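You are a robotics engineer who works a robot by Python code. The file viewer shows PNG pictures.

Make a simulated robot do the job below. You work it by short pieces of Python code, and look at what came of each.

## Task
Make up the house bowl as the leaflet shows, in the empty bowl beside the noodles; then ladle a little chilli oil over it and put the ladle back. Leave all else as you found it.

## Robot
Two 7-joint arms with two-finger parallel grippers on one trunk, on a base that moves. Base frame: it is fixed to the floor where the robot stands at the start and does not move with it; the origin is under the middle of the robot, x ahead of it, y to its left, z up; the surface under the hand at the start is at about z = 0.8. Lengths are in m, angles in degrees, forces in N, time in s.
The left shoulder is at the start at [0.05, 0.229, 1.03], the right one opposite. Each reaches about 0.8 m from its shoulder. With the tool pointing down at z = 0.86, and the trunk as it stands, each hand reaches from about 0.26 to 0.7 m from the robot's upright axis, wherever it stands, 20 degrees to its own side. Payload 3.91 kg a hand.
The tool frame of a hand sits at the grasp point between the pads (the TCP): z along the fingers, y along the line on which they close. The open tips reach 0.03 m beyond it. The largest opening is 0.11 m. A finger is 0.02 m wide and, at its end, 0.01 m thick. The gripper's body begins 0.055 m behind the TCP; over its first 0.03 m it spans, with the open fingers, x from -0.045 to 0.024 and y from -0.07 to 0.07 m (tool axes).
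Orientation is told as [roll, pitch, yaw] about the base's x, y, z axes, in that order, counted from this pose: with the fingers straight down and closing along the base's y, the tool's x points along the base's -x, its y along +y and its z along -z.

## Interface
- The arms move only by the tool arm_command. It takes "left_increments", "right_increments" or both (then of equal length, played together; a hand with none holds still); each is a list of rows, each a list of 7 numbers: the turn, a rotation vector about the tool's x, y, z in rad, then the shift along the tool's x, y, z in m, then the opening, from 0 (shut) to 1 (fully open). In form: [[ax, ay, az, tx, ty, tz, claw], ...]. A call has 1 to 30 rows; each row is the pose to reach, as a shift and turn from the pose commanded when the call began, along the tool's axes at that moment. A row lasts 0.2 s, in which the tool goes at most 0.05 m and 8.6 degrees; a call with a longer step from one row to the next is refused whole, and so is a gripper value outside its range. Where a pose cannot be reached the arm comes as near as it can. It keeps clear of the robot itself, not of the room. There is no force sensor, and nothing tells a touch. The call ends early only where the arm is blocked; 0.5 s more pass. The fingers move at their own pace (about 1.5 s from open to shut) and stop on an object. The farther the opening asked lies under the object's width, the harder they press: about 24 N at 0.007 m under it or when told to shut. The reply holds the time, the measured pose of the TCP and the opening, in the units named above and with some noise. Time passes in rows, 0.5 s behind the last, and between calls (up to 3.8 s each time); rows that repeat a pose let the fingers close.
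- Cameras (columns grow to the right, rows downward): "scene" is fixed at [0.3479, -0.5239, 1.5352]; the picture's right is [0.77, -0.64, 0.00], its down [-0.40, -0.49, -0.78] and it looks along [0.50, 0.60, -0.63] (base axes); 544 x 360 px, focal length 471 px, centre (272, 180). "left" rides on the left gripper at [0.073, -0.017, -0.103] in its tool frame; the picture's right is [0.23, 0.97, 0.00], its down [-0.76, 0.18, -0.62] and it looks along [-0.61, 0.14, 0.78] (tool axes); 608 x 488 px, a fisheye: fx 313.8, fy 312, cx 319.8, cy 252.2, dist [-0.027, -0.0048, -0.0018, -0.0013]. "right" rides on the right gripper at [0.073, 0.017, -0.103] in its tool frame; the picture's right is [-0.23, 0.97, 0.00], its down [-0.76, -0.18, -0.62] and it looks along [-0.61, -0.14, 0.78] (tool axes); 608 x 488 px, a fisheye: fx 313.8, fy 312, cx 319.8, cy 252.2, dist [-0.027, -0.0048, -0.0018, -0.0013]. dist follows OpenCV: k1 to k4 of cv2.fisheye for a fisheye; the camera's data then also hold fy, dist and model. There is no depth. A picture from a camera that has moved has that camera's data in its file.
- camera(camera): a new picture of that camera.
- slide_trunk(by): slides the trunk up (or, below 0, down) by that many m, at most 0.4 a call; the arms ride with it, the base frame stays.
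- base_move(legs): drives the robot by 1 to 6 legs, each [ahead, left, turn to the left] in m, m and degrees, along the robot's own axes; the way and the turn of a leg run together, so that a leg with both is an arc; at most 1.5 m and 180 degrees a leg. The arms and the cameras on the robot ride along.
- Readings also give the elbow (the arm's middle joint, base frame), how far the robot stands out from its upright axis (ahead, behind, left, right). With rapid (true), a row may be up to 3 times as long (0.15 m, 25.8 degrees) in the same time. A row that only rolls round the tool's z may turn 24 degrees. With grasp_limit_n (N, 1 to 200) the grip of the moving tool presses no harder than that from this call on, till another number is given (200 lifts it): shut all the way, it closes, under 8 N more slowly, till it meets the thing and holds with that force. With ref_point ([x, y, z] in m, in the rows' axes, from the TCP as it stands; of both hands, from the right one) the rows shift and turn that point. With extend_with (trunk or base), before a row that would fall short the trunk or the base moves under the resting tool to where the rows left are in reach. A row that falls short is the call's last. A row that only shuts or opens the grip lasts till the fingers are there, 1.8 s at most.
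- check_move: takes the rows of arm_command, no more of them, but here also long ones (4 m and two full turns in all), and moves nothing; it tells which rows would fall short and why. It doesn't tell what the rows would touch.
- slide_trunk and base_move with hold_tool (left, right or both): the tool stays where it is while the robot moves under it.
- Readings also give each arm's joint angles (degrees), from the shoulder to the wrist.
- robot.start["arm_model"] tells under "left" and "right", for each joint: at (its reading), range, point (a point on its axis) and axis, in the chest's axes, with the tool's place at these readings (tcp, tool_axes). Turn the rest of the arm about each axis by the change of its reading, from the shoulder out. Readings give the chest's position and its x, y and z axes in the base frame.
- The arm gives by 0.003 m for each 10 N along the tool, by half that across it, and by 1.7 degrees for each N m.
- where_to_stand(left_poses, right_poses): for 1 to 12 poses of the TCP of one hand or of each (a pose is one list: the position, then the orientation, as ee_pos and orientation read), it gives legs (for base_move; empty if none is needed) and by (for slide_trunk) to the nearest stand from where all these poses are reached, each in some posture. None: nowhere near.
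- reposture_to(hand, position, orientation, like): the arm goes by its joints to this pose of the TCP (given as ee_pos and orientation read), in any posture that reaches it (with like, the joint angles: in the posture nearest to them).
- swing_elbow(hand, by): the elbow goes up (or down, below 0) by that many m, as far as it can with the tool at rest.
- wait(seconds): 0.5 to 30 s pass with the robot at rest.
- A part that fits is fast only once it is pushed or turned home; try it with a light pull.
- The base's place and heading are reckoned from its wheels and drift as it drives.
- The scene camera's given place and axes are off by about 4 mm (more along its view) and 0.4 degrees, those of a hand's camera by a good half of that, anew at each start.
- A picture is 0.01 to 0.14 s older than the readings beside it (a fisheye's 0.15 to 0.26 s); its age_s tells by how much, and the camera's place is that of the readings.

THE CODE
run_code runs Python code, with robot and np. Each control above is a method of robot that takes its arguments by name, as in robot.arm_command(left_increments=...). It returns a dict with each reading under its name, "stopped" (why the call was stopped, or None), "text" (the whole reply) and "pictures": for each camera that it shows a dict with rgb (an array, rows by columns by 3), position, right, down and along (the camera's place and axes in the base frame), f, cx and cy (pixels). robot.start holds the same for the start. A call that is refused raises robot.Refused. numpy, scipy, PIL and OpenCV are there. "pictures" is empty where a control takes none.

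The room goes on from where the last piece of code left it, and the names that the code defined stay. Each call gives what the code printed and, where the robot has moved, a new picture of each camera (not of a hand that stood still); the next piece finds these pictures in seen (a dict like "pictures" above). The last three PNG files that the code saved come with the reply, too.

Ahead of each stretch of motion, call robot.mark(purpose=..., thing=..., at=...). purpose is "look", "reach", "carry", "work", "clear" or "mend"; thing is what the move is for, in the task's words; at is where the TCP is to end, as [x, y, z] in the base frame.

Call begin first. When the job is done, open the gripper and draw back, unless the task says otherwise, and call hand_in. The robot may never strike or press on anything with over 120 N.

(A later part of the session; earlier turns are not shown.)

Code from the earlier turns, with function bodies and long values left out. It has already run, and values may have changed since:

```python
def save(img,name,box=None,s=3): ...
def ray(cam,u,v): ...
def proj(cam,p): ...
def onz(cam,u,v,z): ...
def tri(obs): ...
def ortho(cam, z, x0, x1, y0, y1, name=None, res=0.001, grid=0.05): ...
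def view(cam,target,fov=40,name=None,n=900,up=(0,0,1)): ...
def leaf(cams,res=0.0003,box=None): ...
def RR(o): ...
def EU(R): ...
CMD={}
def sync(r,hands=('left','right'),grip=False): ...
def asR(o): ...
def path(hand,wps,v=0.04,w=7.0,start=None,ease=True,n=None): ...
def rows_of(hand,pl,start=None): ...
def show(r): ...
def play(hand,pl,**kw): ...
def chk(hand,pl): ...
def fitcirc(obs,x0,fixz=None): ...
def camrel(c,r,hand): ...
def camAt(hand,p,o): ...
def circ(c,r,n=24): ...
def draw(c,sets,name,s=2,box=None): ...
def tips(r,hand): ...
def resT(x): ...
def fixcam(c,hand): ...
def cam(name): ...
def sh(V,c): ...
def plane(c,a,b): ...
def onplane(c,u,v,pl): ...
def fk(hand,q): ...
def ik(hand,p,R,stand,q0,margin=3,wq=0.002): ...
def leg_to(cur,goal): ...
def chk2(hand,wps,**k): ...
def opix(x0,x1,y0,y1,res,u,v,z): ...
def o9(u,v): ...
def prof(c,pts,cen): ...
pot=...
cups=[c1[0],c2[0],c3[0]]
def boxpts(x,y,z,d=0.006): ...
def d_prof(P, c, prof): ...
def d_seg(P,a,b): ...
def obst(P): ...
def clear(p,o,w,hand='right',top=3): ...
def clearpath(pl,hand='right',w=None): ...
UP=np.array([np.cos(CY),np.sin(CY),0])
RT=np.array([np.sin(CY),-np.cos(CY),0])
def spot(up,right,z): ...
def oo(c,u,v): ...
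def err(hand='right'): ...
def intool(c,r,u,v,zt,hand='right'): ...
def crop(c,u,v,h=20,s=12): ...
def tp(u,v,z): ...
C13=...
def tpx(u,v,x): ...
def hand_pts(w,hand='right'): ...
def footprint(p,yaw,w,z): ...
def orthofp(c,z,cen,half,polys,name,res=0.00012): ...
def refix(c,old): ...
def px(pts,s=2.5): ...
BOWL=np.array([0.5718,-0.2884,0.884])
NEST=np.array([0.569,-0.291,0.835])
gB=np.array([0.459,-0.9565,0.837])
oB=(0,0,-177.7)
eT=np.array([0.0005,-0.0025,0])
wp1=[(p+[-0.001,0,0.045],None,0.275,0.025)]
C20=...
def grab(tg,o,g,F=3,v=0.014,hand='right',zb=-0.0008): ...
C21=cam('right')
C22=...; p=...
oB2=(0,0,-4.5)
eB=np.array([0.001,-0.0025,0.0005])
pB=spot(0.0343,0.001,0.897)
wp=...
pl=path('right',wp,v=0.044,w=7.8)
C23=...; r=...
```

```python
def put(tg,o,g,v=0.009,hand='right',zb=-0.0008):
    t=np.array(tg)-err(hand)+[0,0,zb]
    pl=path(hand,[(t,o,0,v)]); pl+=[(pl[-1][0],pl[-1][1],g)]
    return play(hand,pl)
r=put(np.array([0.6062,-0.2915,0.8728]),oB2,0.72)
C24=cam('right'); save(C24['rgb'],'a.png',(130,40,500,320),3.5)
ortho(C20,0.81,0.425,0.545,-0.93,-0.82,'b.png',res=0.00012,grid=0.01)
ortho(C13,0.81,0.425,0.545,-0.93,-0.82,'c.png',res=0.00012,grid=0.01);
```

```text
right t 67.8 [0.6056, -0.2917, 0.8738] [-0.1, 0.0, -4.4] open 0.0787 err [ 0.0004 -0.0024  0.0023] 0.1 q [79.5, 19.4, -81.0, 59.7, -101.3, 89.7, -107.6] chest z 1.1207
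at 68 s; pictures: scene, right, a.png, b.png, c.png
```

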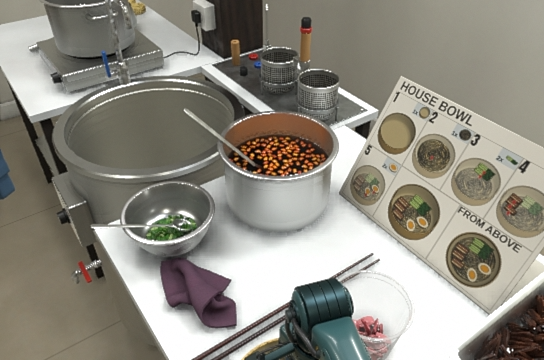

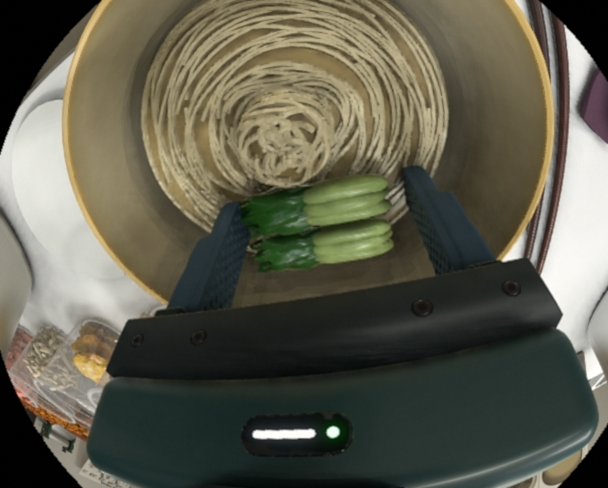

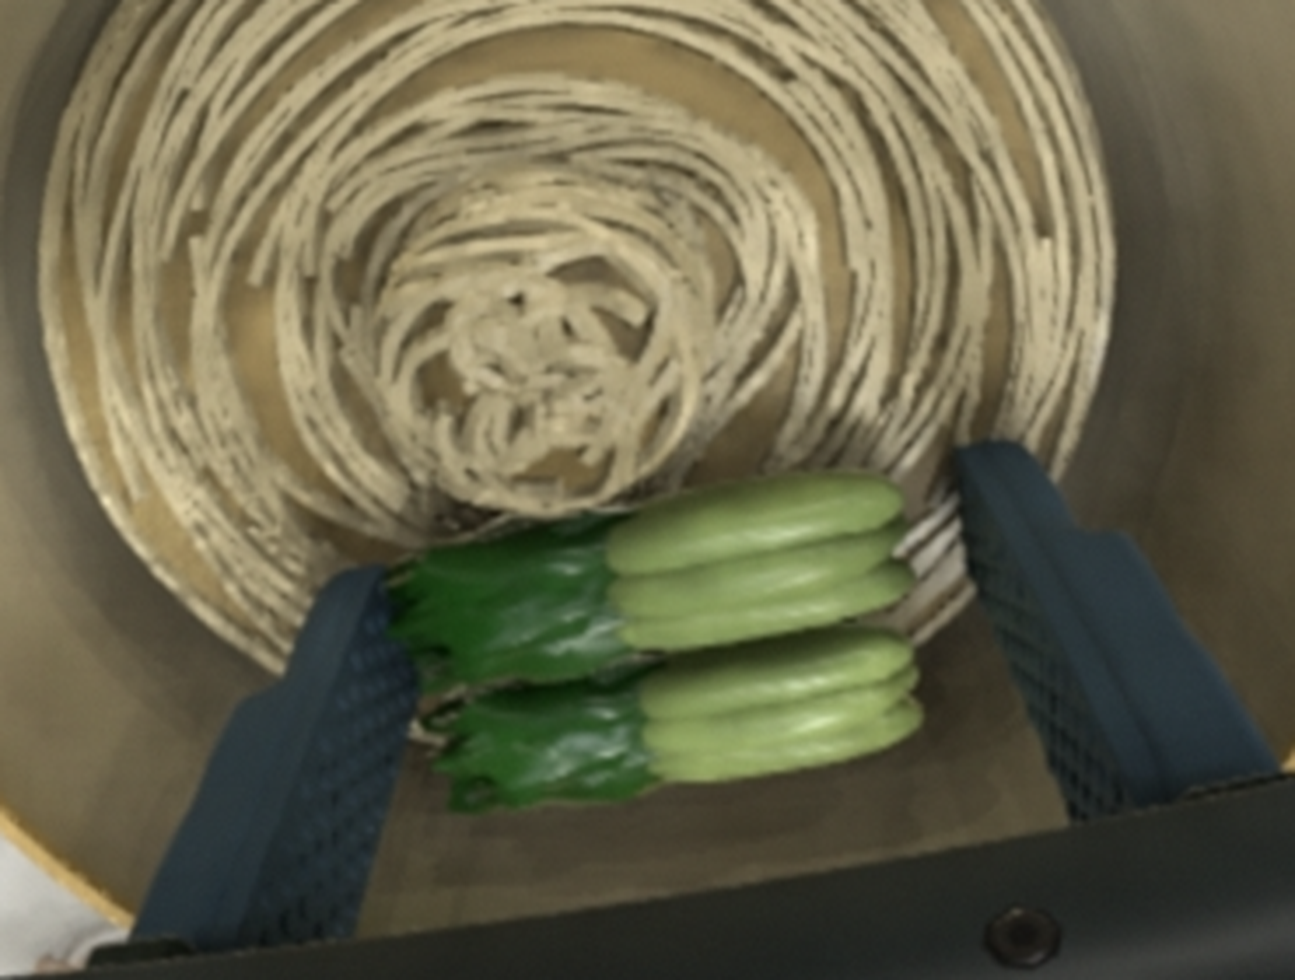

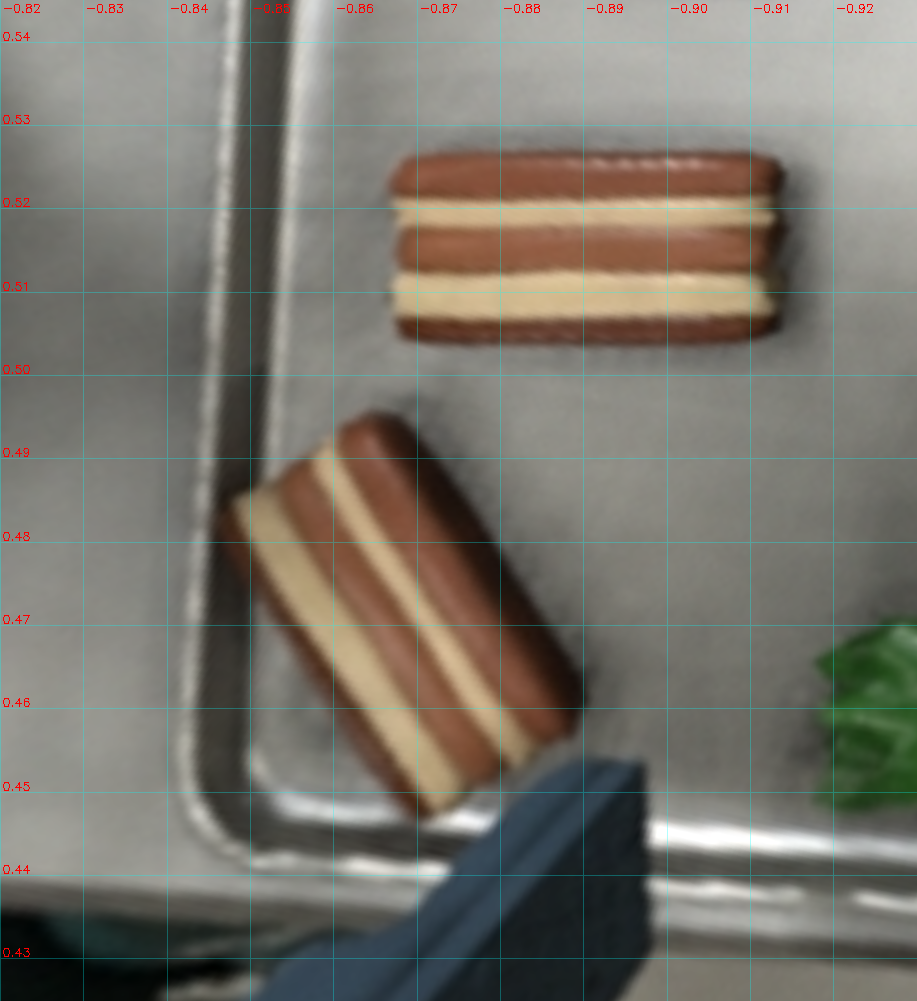

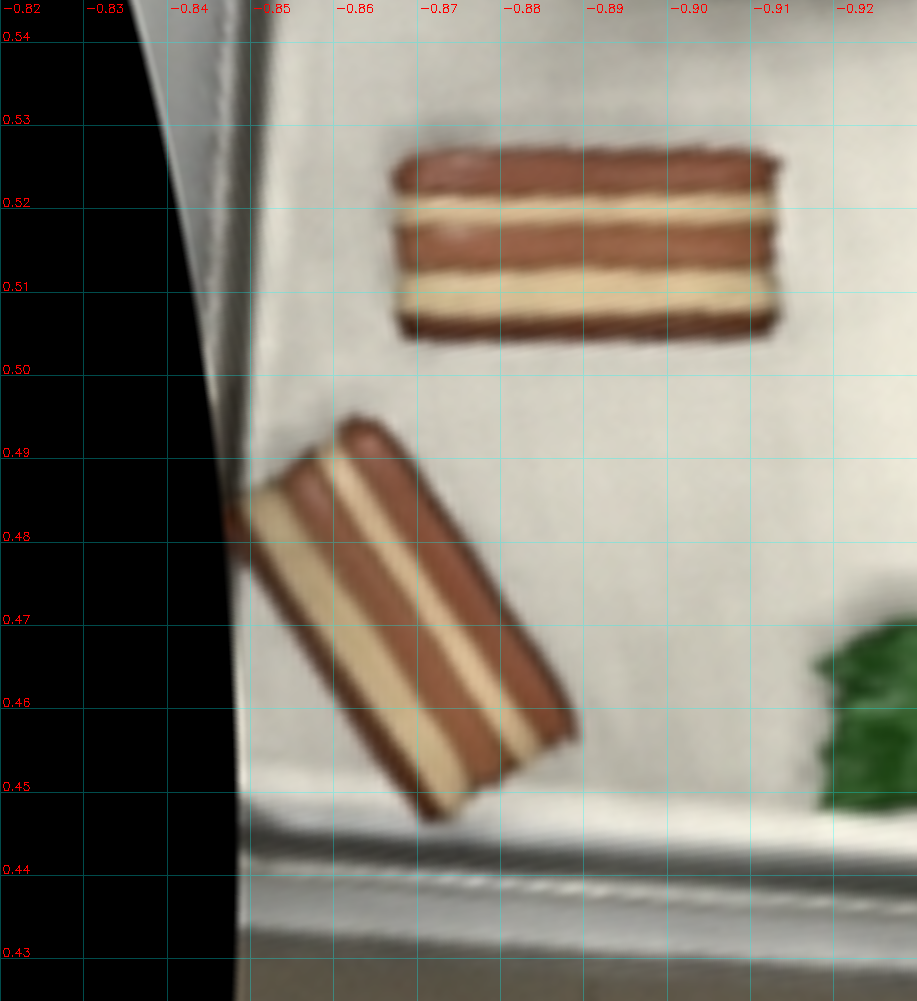

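```python
ortho(C22,0.81,0.49,0.61,-1.17,-1.02,'a.png',res=0.00012,grid=0.01);
print(C22['position'])
```

```text
[ 0.55077819 -0.94947975  1.03449547]
at 68 s; pictures: a.png
```

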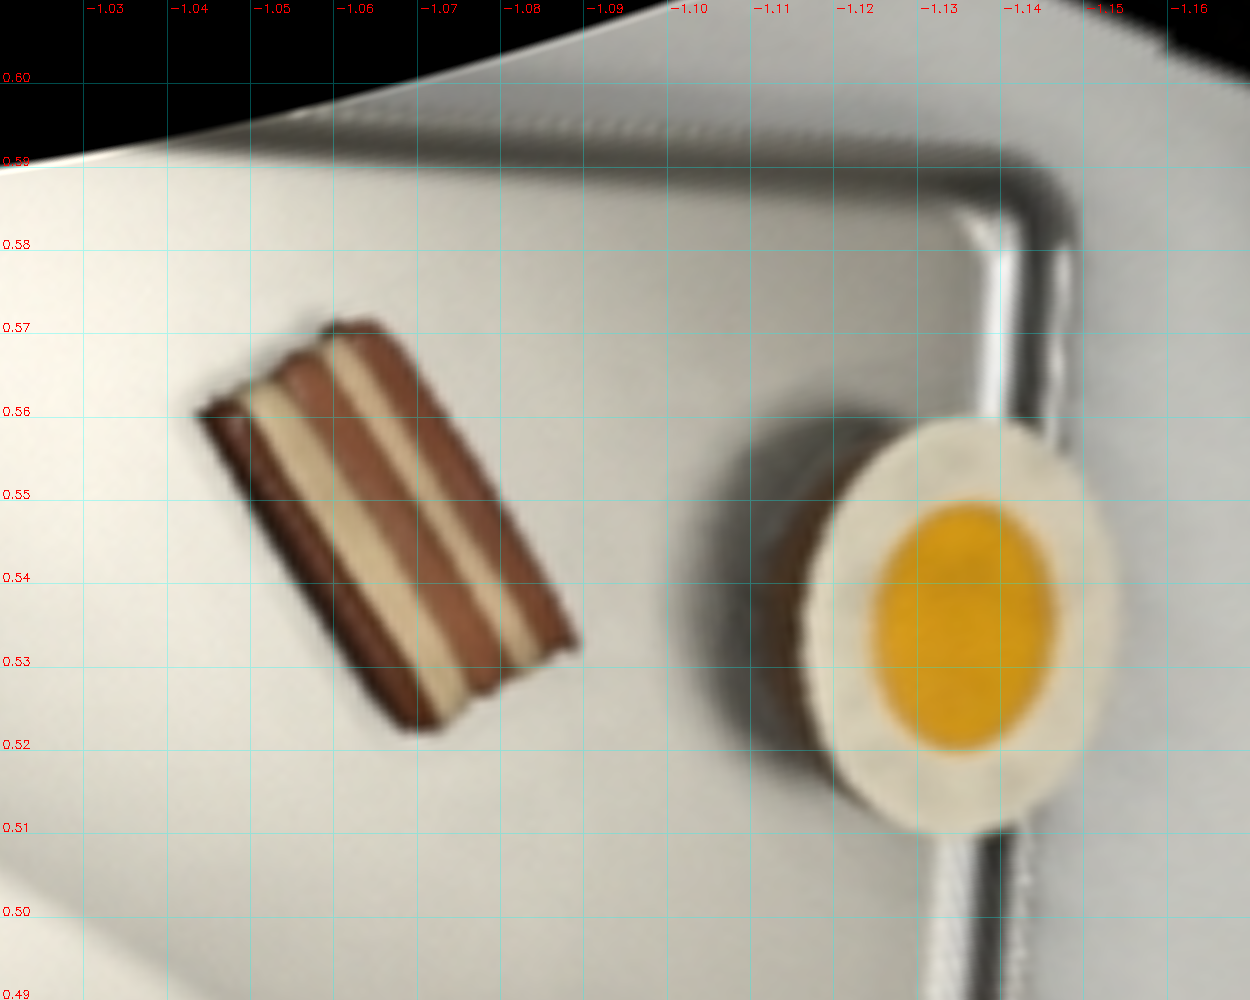

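```python
oP=(0,0,-94.5)
for dx in (0,0.004): print(clear(spot(-0.0436,-0.0355+dx,0.873),oP,0.03))
g3=np.array([0.5455-0.003*0.843,-1.0675-0.003*0.537,0.837]); o3=(0,0,-147.5); print(clear(g3,o3,0.04))
p=CMD['right'][0]
robot.mark(purpose='clear',thing='second green',at=[0.60,-0.33,0.97])
wp=[(p+[0,-0.001,0.012],None,0.72,0.01),(p+[0,-0.002,0.055],None,0.72,0.03),((0.598,-0.42,0.985),(0,0,-35),0.55),((0.58,-0.72,1.005),(0,0,-90),0.36),((0.55,-1.0,0.965),(0,0,-138),0.36),(g3+[0,0,0.03]-eT,o3,0.36,0.03)]
pl=path('right',wp,v=0.046,w=7.8); print(len(pl),clearpath(pl))
if chk2('right',wp,v=0.046,w=7.8):
    robot.mark(purpose='reach',thing='first pork slice',at=list(map(float,g3)))
    r=play('right',pl); print(r['right_elbow'])
    C25=cam('right'); orthofp(C25,0.81,g3,0.06,footprint(g3,-147.5,0.037,0.81),'a.png')
    L7=cam('left'); view(L7,(0.58,-0.29,0.85),24,'b.png',900)
```

```text
[(0.0025, 'finger', 'bowl'), (0.0108, 'finger', 'knob'), (0.043, 'body', 'bowl')]
[(0.0045, 'finger', 'bowl'), (0.0073, 'finger', 'knob'), (0.043, 'body', 'bowl')]
[(0.0144, 'cam', 'cup0'), (0.0512, 'body', 'cup0'), (0.0634, 'wrist', 'cup0')]
27 [(0.0171, ('finger', 'bowl'), 0), (0.0226, ('finger', 'knob'), 0), (0.0414, ('finger', 'pot'), 17), (0.0439, ('body', 'bowl'), 0)]
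   every row is in reach
right t 73.6 [0.5431, -1.0679, 0.8669] [-0.1, 0.1, -147.1] open 0.0391 err [ 0.0006 -0.0013 -0.0001] 0.4 q [72.6, 100.1, -96.4, 46.2, -70.9, 75.5, -60.8] chest z 1.1183
[0.296, -0.916, 1.1253]
at 74 s; pictures: scene, right, a.png, b.png
```

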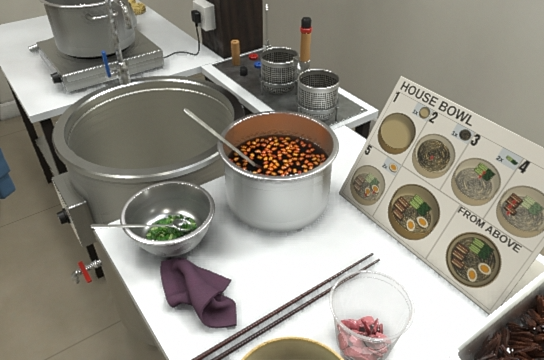

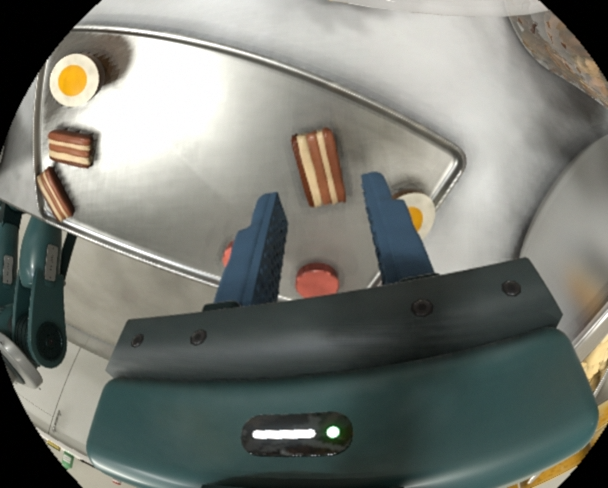

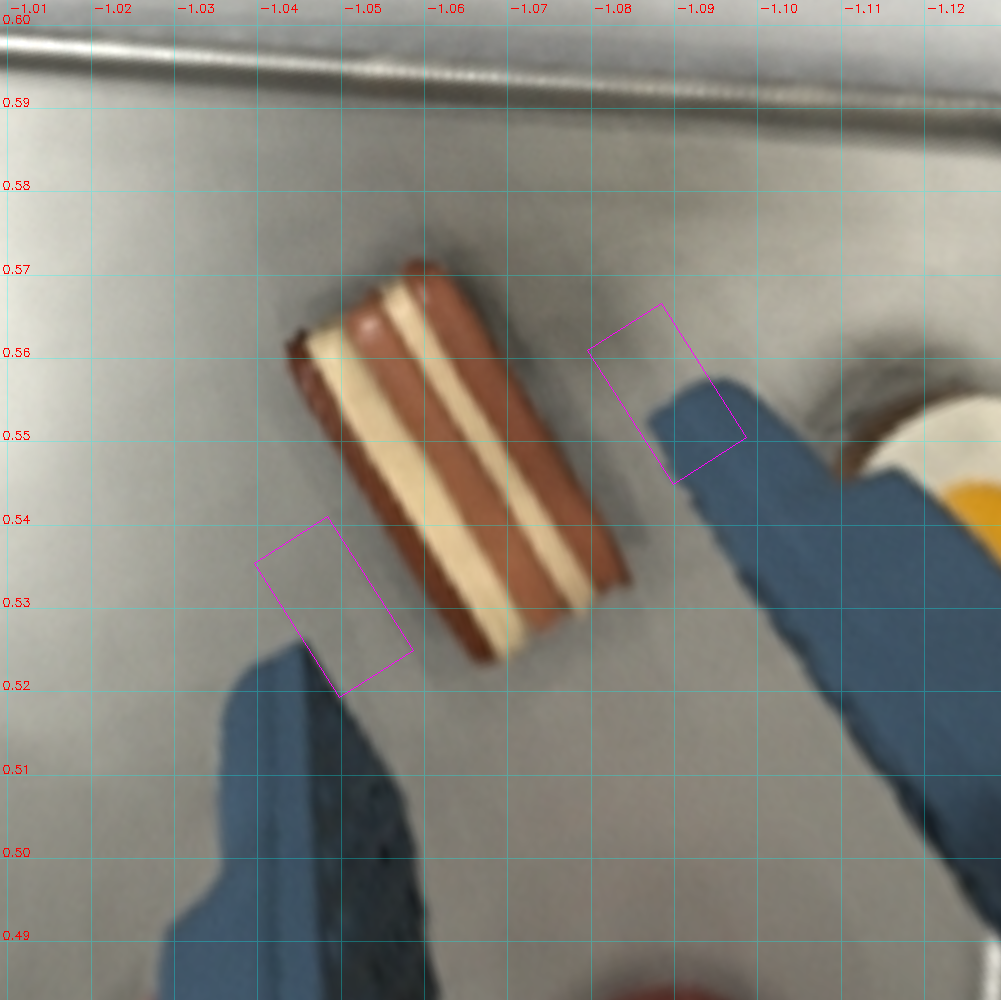

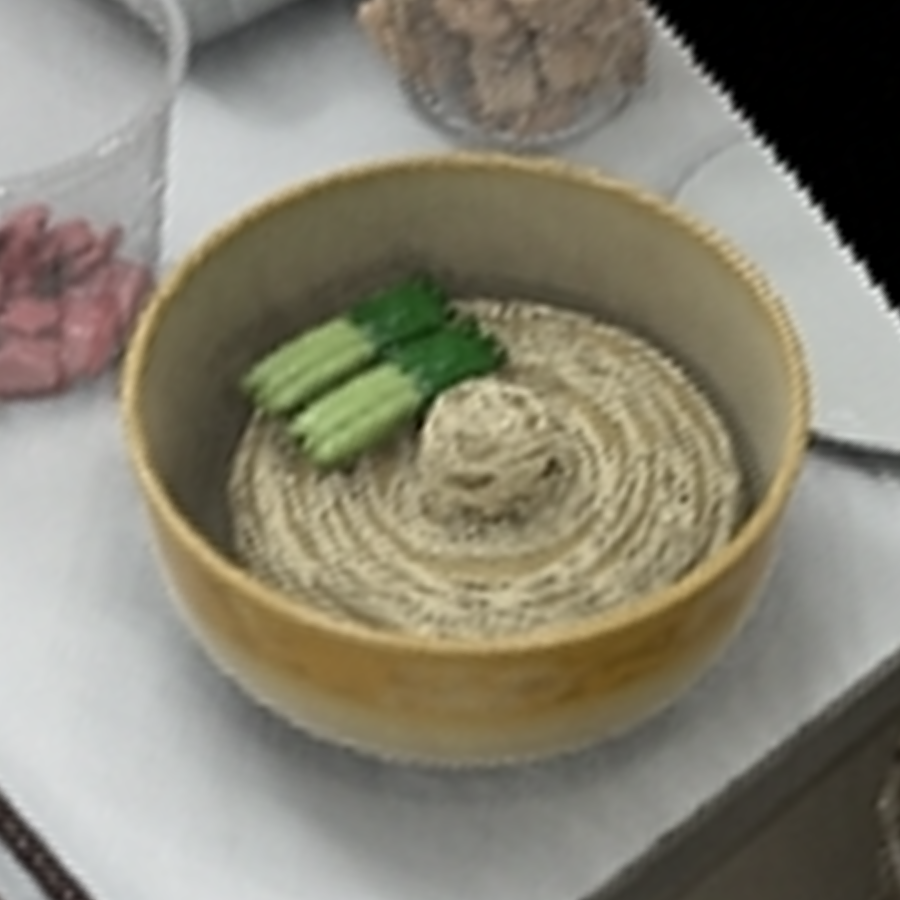

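```python
r=grab((0.5462,-1.0658,0.8372),o3,0.33)
G3=dict(p=np.array(r['right_ee_pos']),o=r['right_orientation'])
C26=cam('right'); save(C26['rgb'],'a.png',(200,100,440,280),4)
if r['right_opening']>0.015:
    p=CMD['right'][0]
    robot.mark(purpose='carry',thing='first pork slice',at=[0.531,-0.25,0.874])
    wp=[(p+[0,0.002,0.03],None,0,0.015),((0.55,-1.01,0.94),(0,0,-142),0,0.032)]
    r=play('right',path('right',wp))
    C27=cam('right'); save(C27['rgb'],'b.png',(200,100,440,280),4)
```

```text
right t 76.3 [0.5464, -1.0671, 0.8365] [0.0, 0.2, -147.7] open 0.0216 err [ 0.0008 -0.0026  0.    ] 0.3 q [71.0, 97.1, -103.3, 43.7, -63.9, 70.2, -62.2] chest z 1.1183
right t 77.9 [0.5517, -1.0107, 0.941] [0.0, 0.0, -142.2] open 0.0216 err [ 0.0017 -0.0007  0.001 ] 0.2 q [70.0, 106.9, -77.5, 65.0, -81.9, 86.4, -51.0] chest z 1.1183
at 78 s; pictures: scene, right, a.png, b.png
```

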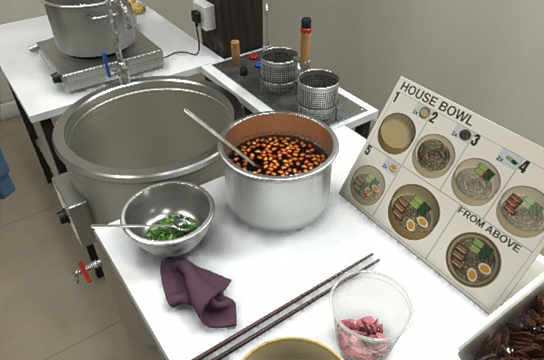

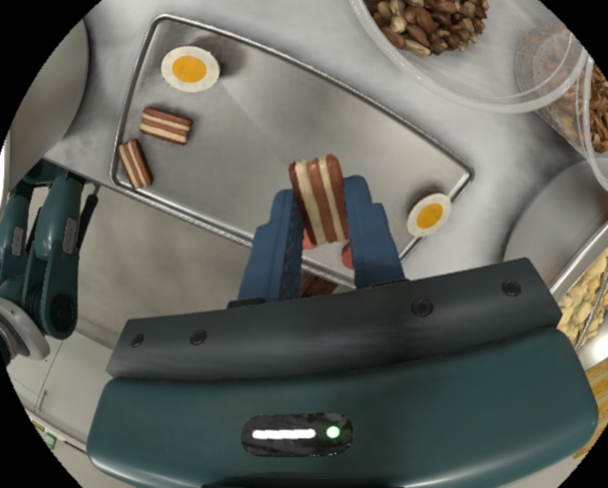

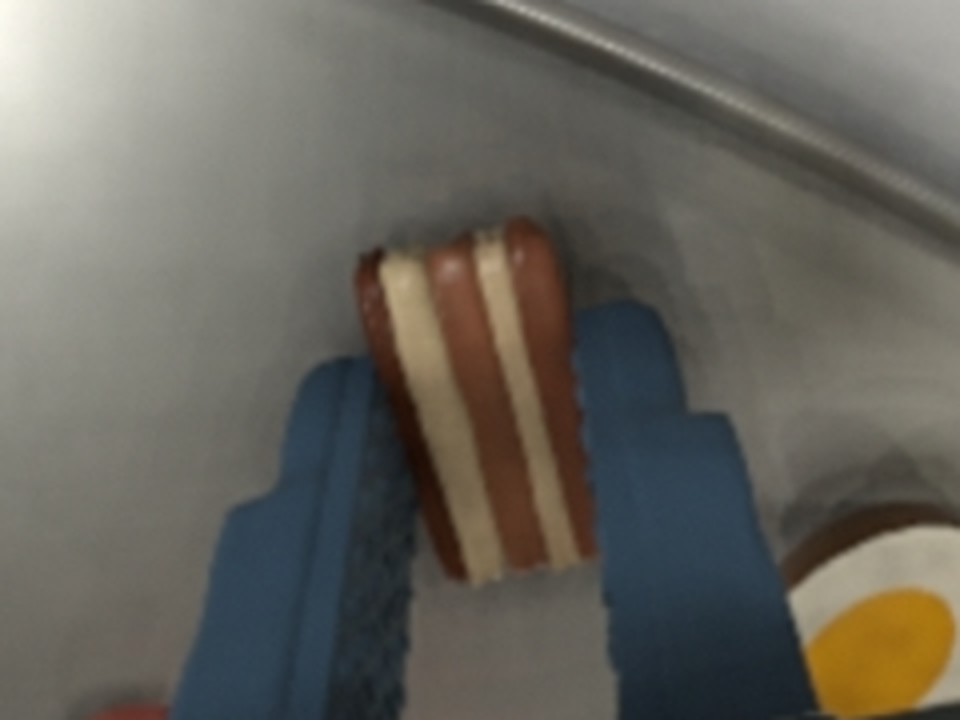

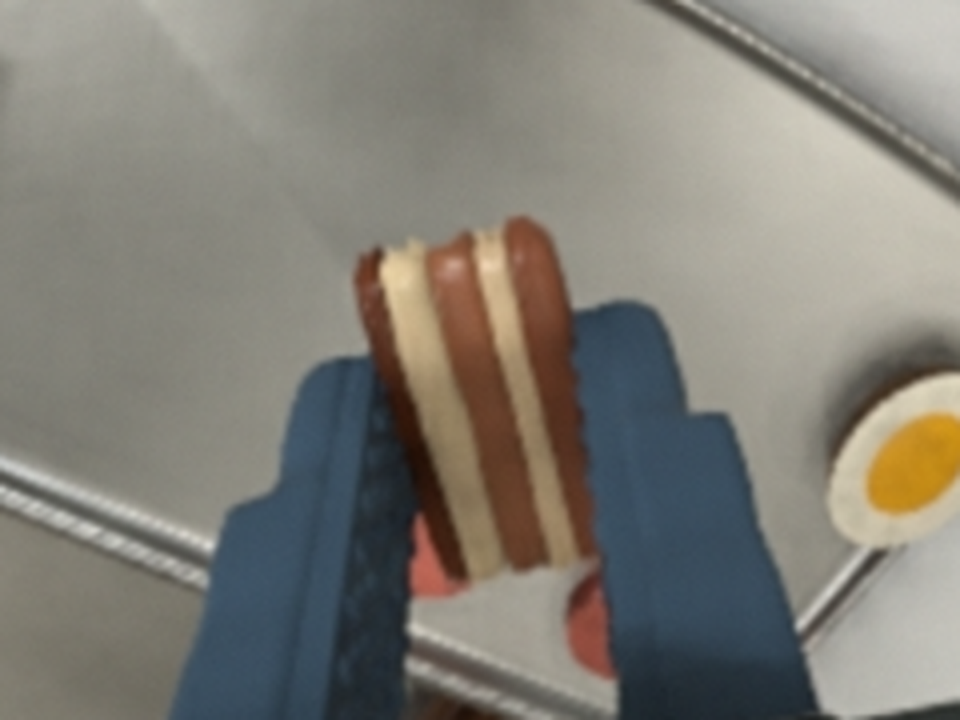

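```python
a=intool(C27,r,200+452/4,100+262/4,0.024); b=intool(C27,r,200+525/4,100+570/4,0.024); print(a,b); off=(a+b)/2
def carry_to(pB,o,o_from,first=(0.56,-0.92,0.99),w=0.023,v=0.044):
    y0,y1=o_from,o[2]; f=lambda t:(0,0,y0+(y1-y0)*t)
    wp=[(first,f(0.12),0),((0.575,-0.70,1.005),f(0.42),0),((0.5*(0.57+pB[0]),-0.42,0.985),f(0.8),0),(pB+[0,-0.014,0.055]-eB,f(0.98),0),(pB-eB,o,0,0.022)]
    pl=path('right',wp,v=v,w=7.8); print(len(pl),clearpath(pl,w=w))
    if chk2('right',wp,v=v,w=7.8): return play('right',pl)
pc=spot(-0.0436,-0.0355+off[0],0.895); print(pc)
r=carry_to(pc,oP,-142)
C28=cam('right')
def rect(c,az,L,W,z):
    u=np.array([np.cos(np.radians(az)),np.sin(np.radians(az)),0]); v=np.array([-u[1],u[0],0]); c=np.array([c[0],c[1],z])
    return np.array([c+u*L/2*i+v*W/2*j for i,j in ((1,1),(1,-1),(-1,-1),(-1,1))])
def ell(c,az,L,W,z):
    u=np.array([np.cos(np.radians(az)),np.sin(np.radians(az)),0]); v=np.array([-u[1],u[0],0]); c=np.array([c[0],c[1],z])
    return np.array([c+u*L/2*np.cos(t)+v*W/2*np.sin(t) for t in np.linspace(0,6.283,24)])
def layout(z): return [rect(spot(0.0607,0.002,0),85.5,0.072,0.023,z),rect(spot(0.035,0.002,0),85.5,0.072,0.023,z),rect(spot(0.009,-0.05,0),85.5,0.046,0.022,z),rect(spot(-0.0174,-0.0486,0),85.5,0.046,0.022,z),rect(spot(-0.0436,-0.0355,0),85.5,0.046,0.022,z),ell(spot(0,0.0495,0),85.5,0.046,0.035,z),ell(spot(-0.045,0.027,0),30.5,0.046,0.035,z)]
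orthofp(C28,0.846,BOWL,0.1,layout(0.846),'a.png',0.0002)
draw(C28,[circ(BOWL,.0925,72),circ(NEST,.0755,48)],'b.png',2,(0,0,608,330))
```

```text
[0.0227 0.0001 0.024 ] [-0.0199 -0.0009  0.024 ]
[ 0.53100986 -0.2509843   0.895     ]
24 [(0.0073, ('finger', 'bowl'), 23), (0.0158, ('finger', 'knob'), 23), (0.0445, ('finger', 'pot'), 5), (0.054, ('finger', 'cup0'), 0)]
   every row is in reach
right t 83.2 [0.5318, -0.2505, 0.895] [-0.1, 0.0, -94.4] open 0.0216 err [ 0.0018 -0.002   0.0005] 0.1 q [80.7, 16.3, -81.3, 71.3, -100.4, 92.9, -3.1] chest z 1.1205
at 83 s; pictures: scene, right, a.png, b.png
```

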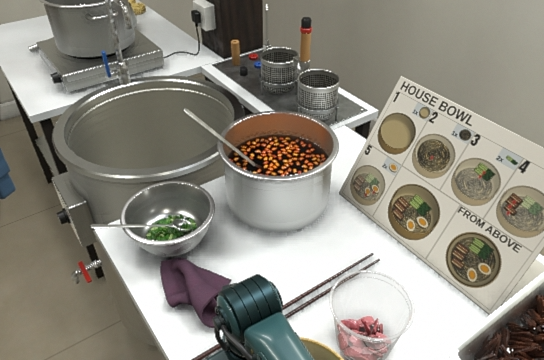

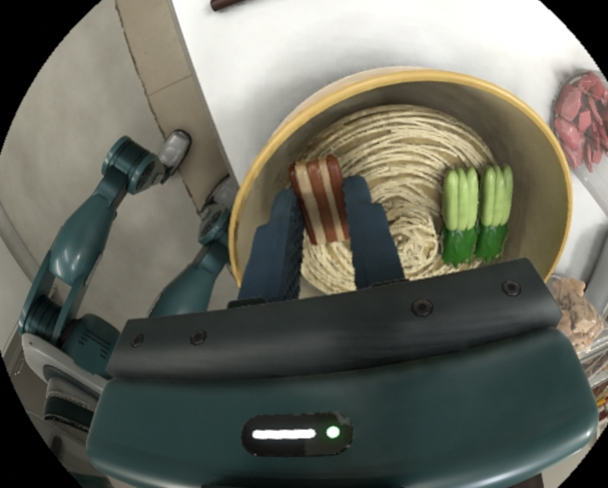

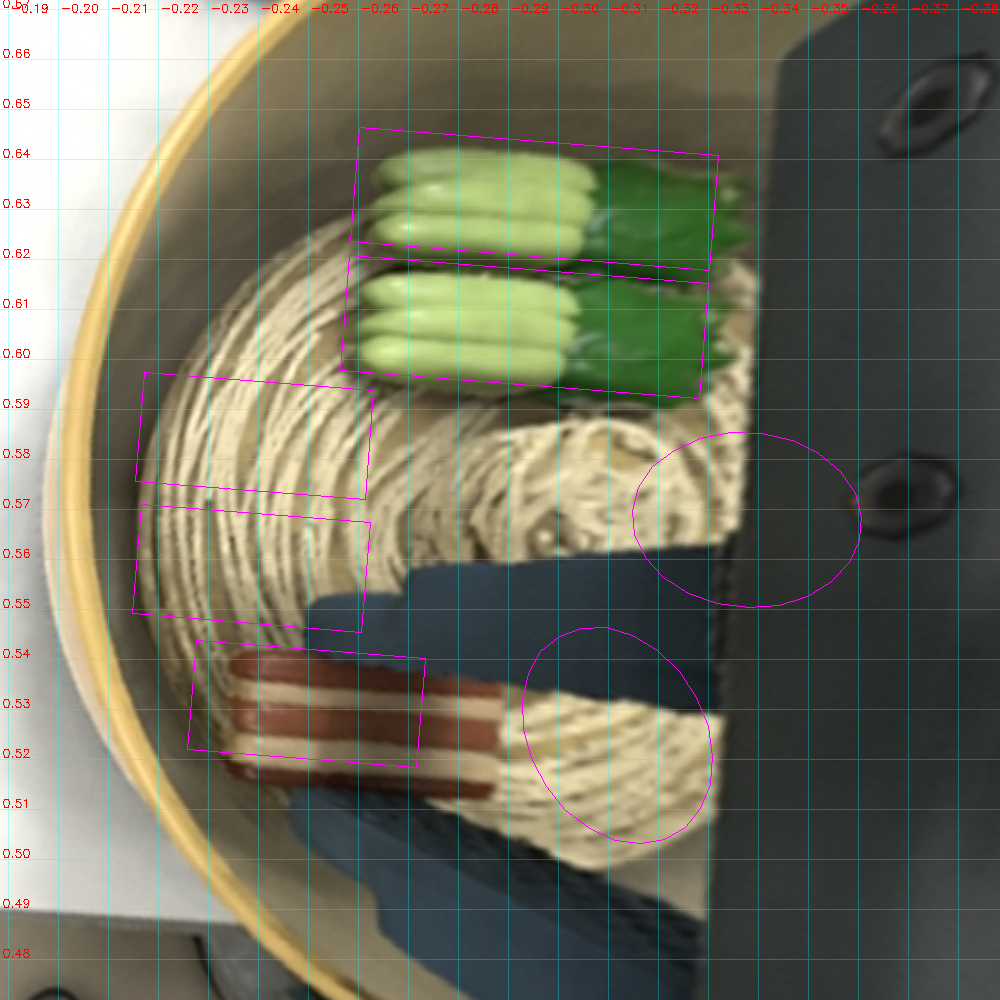

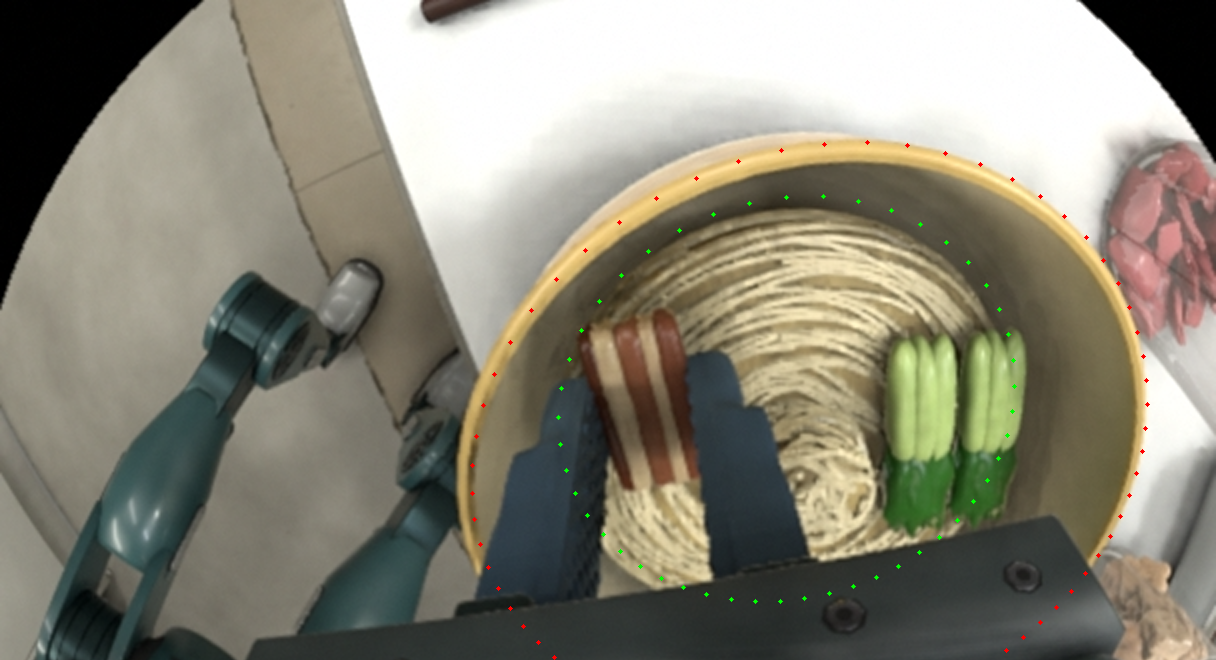

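```python
rim28=px([(464,470),(480,390),(530,305),(600,238),(700,182),(800,155),(900,155),(1000,182),(1080,240),(1125,320),(1140,410),(1125,500),(1097,555),(474,555)],2)
nest28=px([(620,290),(660,252),(720,222),(810,209),(890,225),(950,265),(985,315),(603,530),(640,568),(680,586)],2)
print(fitcirc([(C28,rim28)],[.57,-.29,.88,.09],0.884),fitcirc([(C28,rim28)],[.57,-.29,.88,.09],0.886),fitcirc([(C28,nest28)],[.57,-.29,.88,.09],0.835))
rim23=[(130,10),(108,55),(100,110),(108,170),(140,228),(190,275),(250,302),(490,20),(513,70),(520,125),(512,180),(490,222),(470,245)]
nest23=[(168,115),(178,62),(205,22),(410,20),(432,65),(438,110),(430,155),(182,170),(215,205)]
print(fitcirc([(C23,rim23)],[.57,-.29,.88,.09],0.884),fitcirc([(C23,nest23)],[.57,-.29,.88,.09],0.835))
print(fitcirc([(C23,rim23),(C28,rim28)],[.57,-.29,.88,.09]),fitcirc([(C23,nest23),(C28,nest28)],[.57,-.29,.83,.07]))
```

```text
(array([ 0.5694, -0.2903,  0.884 ,  0.0932]), 0.0004) (array([ 0.569 , -0.2883,  0.886 ,  0.0915]), 0.0004) (array([ 0.5669, -0.292 ,  0.835 ,  0.0731]), 0.0005)
(array([ 0.5696, -0.2888,  0.884 ,  0.0927]), 0.0012) (array([ 0.5682, -0.2929,  0.835 ,  0.076 ]), 0.0013)
(array([ 0.5692, -0.2886,  0.8854,  0.0918]), 0.0009) (array([ 0.5677, -0.2927,  0.8363,  0.0743]), 0.0015)
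at 83 s; pictures: none, as the robot has not moved
```

```python
BOWL=np.array([0.5695,-0.289,0.885]); NEST=np.array([0.5677,-0.293,0.836]); ANC=np.array([0.569,-0.2905,0])
def spot(up,right,z): return np.array([*(ANC+UP*up+RT*right)[:2],z])
pc=spot(-0.0436,-0.0355+off[0],0.8745); print(pc,clear(pc,oP,0.029))
r=put(pc,oP,0.265)
C29=cam('right'); save(C29['rgb'],'a.png',(200,60,560,300),3.5)
```

```text
[ 0.52820986 -0.2530843   0.8745    ] [(0.0043, 'finger', 'bowl'), (0.0105, 'finger', 'knob'), (0.0445, 'body', 'bowl')]
right t 84.5 [0.5279, -0.2524, 0.8739] [-0.1, 0.0, -94.4] open 0.0286 err [ 0.0015 -0.0013  0.0007] 0.1 q [78.7, 16.7, -82.3, 72.1, -101.6, 90.9, -2.5] chest z 1.1205
at 85 s; pictures: scene, right, a.png
```

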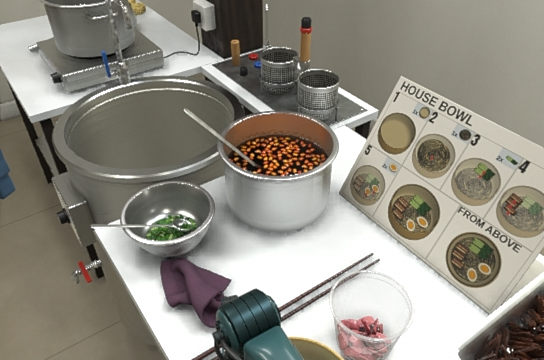

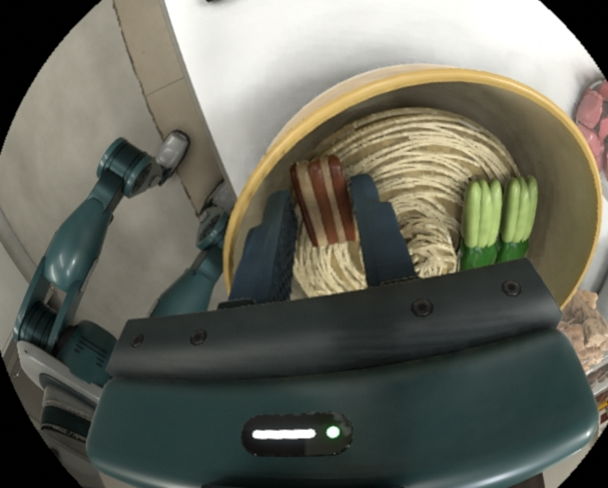

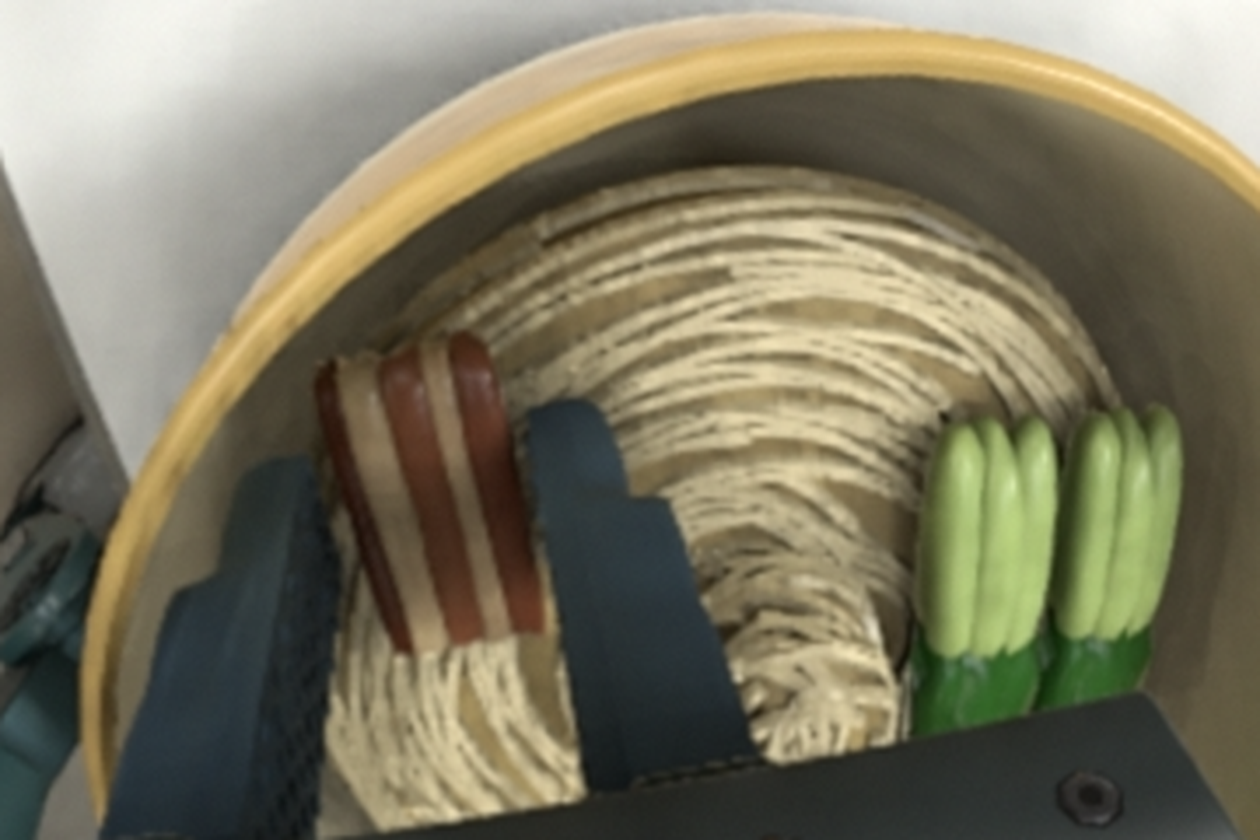

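```python
def tcp_of(tip,o): return np.array(tip)-asR(o)@[0,0,0.032]
o1=(0,10,-90); t1=np.array([0.5155,-0.8915,0.8075]); g1=tcp_of(t1,o1); print(g1,clear(g1,o1,0.037,top=4))
p=CMD['right'][0]
wp=[(p+[0.001,0,0.015],None,0.265,0.012),(p+[0.003,-0.003,0.055],None,0.265,0.03),((0.55,-0.40,0.985),(0,2,-94),0.3),((0.56,-0.70,1.005),(0,6,-92),0.34),((0.525,-0.895,0.975),o1,0.34),(g1+[0,-0.008,0.075]-eT,o1,0.34,0.035),(g1+[0,-0.003,0.03]-eT,o1,0.34,0.03)]
pl=path('right',wp,v=0.046,w=7.8); print(len(pl),clearpath(pl))
if chk2('right',wp,v=0.046,w=7.8) and clearpath(pl)[0][0]>0.003:
    robot.mark(purpose='reach',thing='second pork slice',at=list(map(float,g1)))
    r=play('right',pl); print(r['right_elbow'])
    C30=cam('right'); orthofp(C30,0.812,t1,0.06,footprint(t1,-90,0.037,0.812),'a.png')
    L8=cam('left'); view(L8,(0.58,-0.29,0.85),24,'b.png',900)
```

```text
[ 0.5155     -0.89705674  0.83901385] [(0.0125, 'cam', 'pot'), (0.0638, 'body', 'pot'), (0.0654, 'wrist', 'pot'), (0.076, 'body', 'cup1')]
25 [(0.0018, ('finger', 'bowl'), 0), (0.013, ('finger', 'knob'), 0), (0.0398, ('finger', 'pot'), 17), (0.0416, ('cam', 'pot'), 24)]
   every row is in reach
at 85 s; pictures: scene
```

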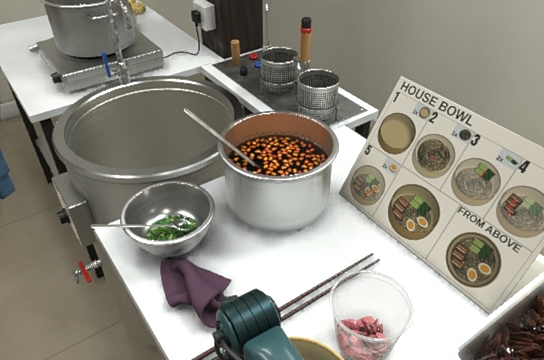

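```python
o1=(0,8,-90); g1=tcp_of(t1,o1); print(clear(g1,o1,0.037))
wp=[(p+[0.001,0,0.015],None,0.265,0.012),(p+[0.003,-0.003,0.055],None,0.265,0.03),((0.55,-0.40,0.985),(0,2,-94),0.3),((0.56,-0.70,1.005),(0,5,-92),0.34),((0.525,-0.885,0.975),o1,0.34),(g1+[0,-0.006,0.075]-eT,o1,0.34,0.035),(g1+[0,-0.002,0.03]-eT,o1,0.34,0.03)]
pl=path('right',wp,v=0.046,w=7.8); print(len(pl),clearpath(pl))
robot.mark(purpose='reach',thing='second pork slice',at=list(map(float,g1)))
r=play('right',pl); print(r['right_elbow'])
C30=cam('right'); orthofp(C30,0.812,t1,0.06,footprint(t1,-90,0.037,0.812),'a.png')
L8=cam('left'); view(L8,(0.58,-0.29,0.85),24,'b.png',900);
```

```text
[(0.0091, 'cam', 'pot'), (0.0605, 'body', 'pot'), (0.0607, 'wrist', 'pot')]
25 [(0.0018, ('finger', 'bowl'), 0), (0.013, ('finger', 'knob'), 0), (0.0385, ('cam', 'pot'), 24), (0.0388, ('finger', 'pot'), 18)]
right t 89.9 [0.5173, -0.8985, 0.8697] [0.1, 8.0, -90.0] open 0.0369 err [ 0.0023 -0.003   0.0005] 0.1 q [75.1, 113.4, -93.3, 91.7, -76.0, 72.0, -86.7] chest z 1.1174
[0.2292, -0.9316, 1.1423]
at 90 s; pictures: scene, right, a.png, b.png
```

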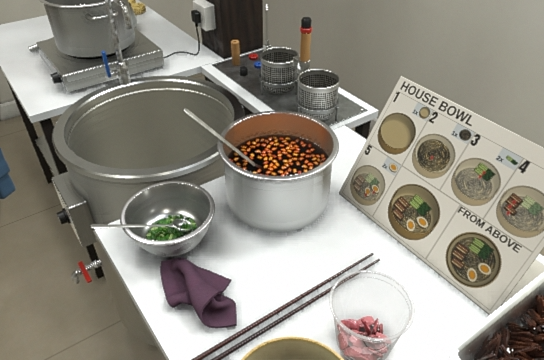

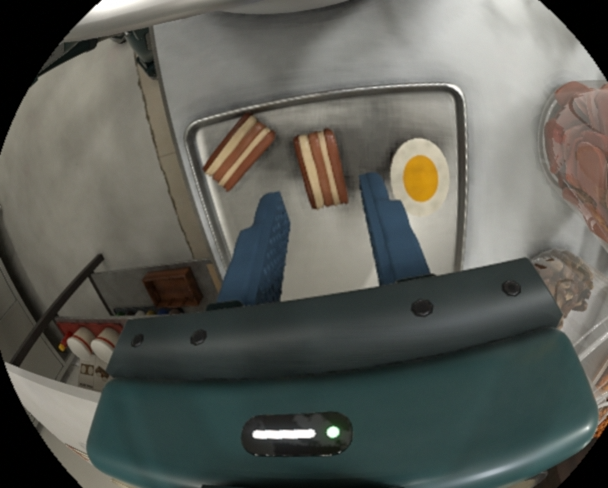

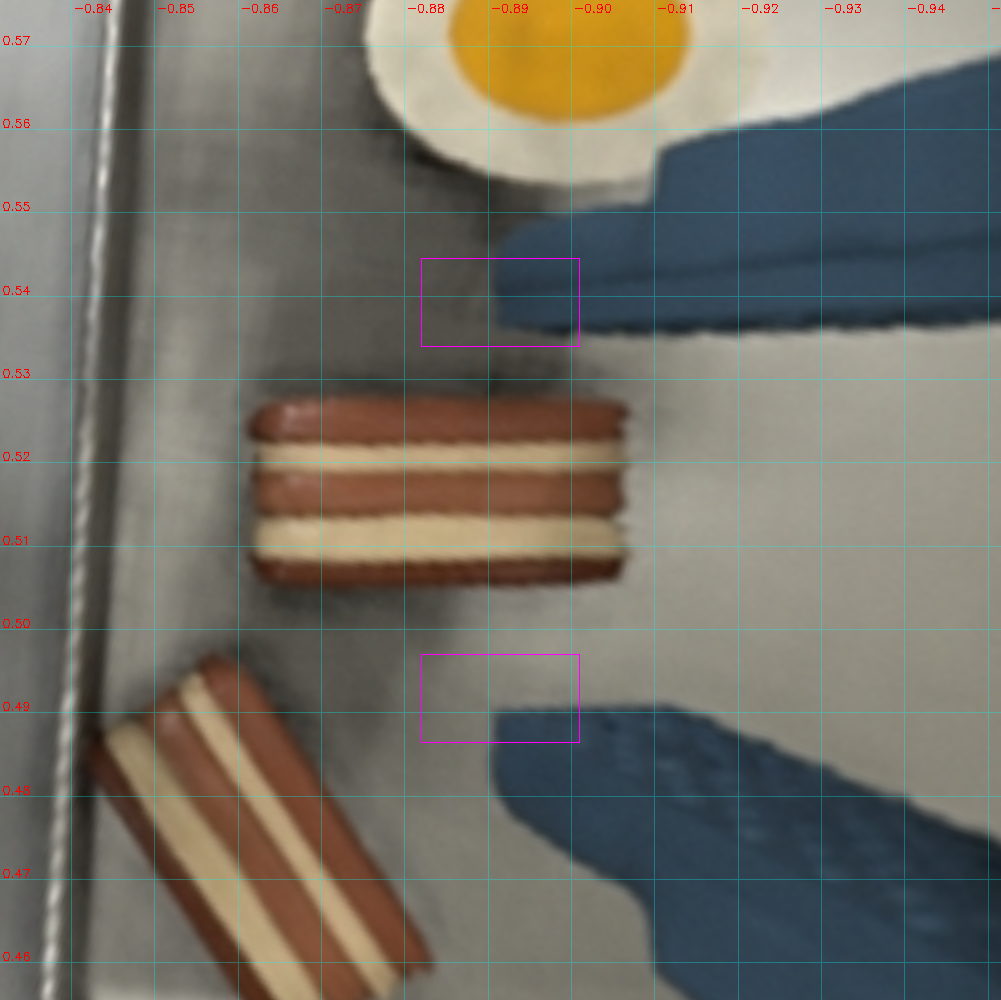

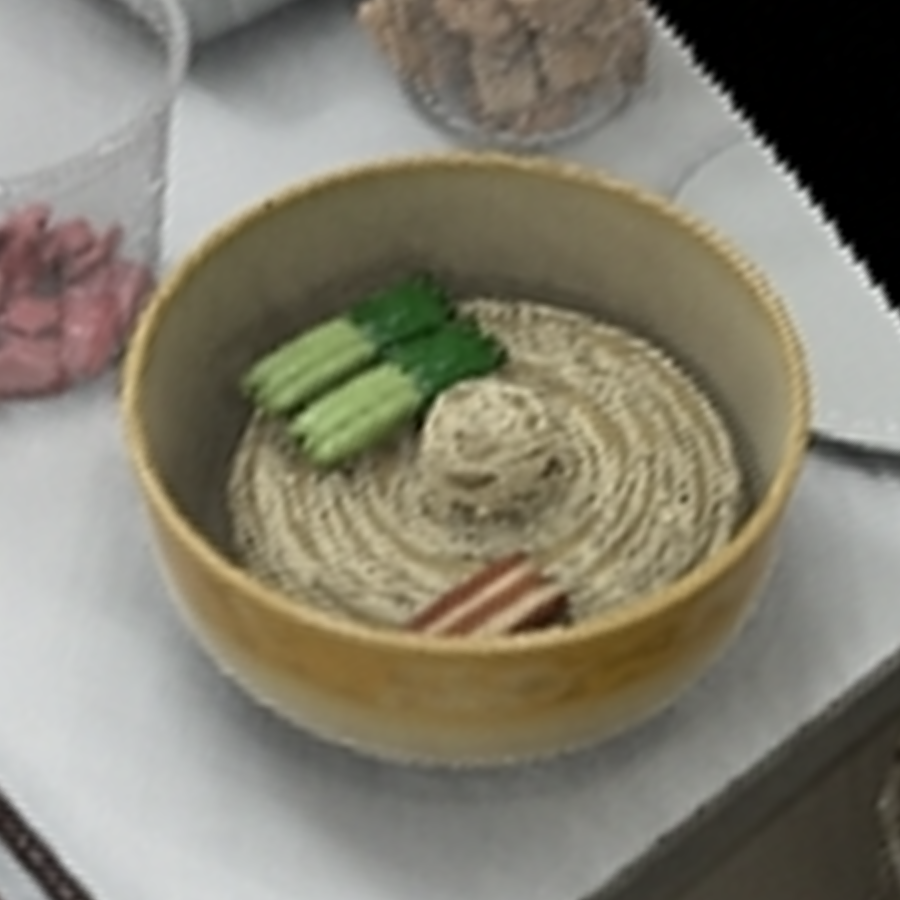

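```python
print(r['robot x, y, heading'],r['chest position'])
sets=[circ(pot,.1146,200),circ(cups[0],.0666,60),circ(cups[1],.0656,60),circ((cups[0][0],cups[0][1],0.795),.049,40),circ((cups[1][0],cups[1][1],0.795),.049,40),np.array([[0.5155,-0.890,0.812],[0.571,-0.9015,0.82],[0.471,-0.8675,0.812]])]
draw(C30,sets,'a.png',2.5,(0,0,608,330))
draw(C27,sets,'b.png',2.5,(0,0,608,330))
draw(C22,sets,'c.png',2.5,(0,0,608,330))
```

```text
[0.0242, -0.4478, 28.5] [0.0243, -0.4505, 1.1174]
at 90 s; pictures: a.png, b.png, c.png
```

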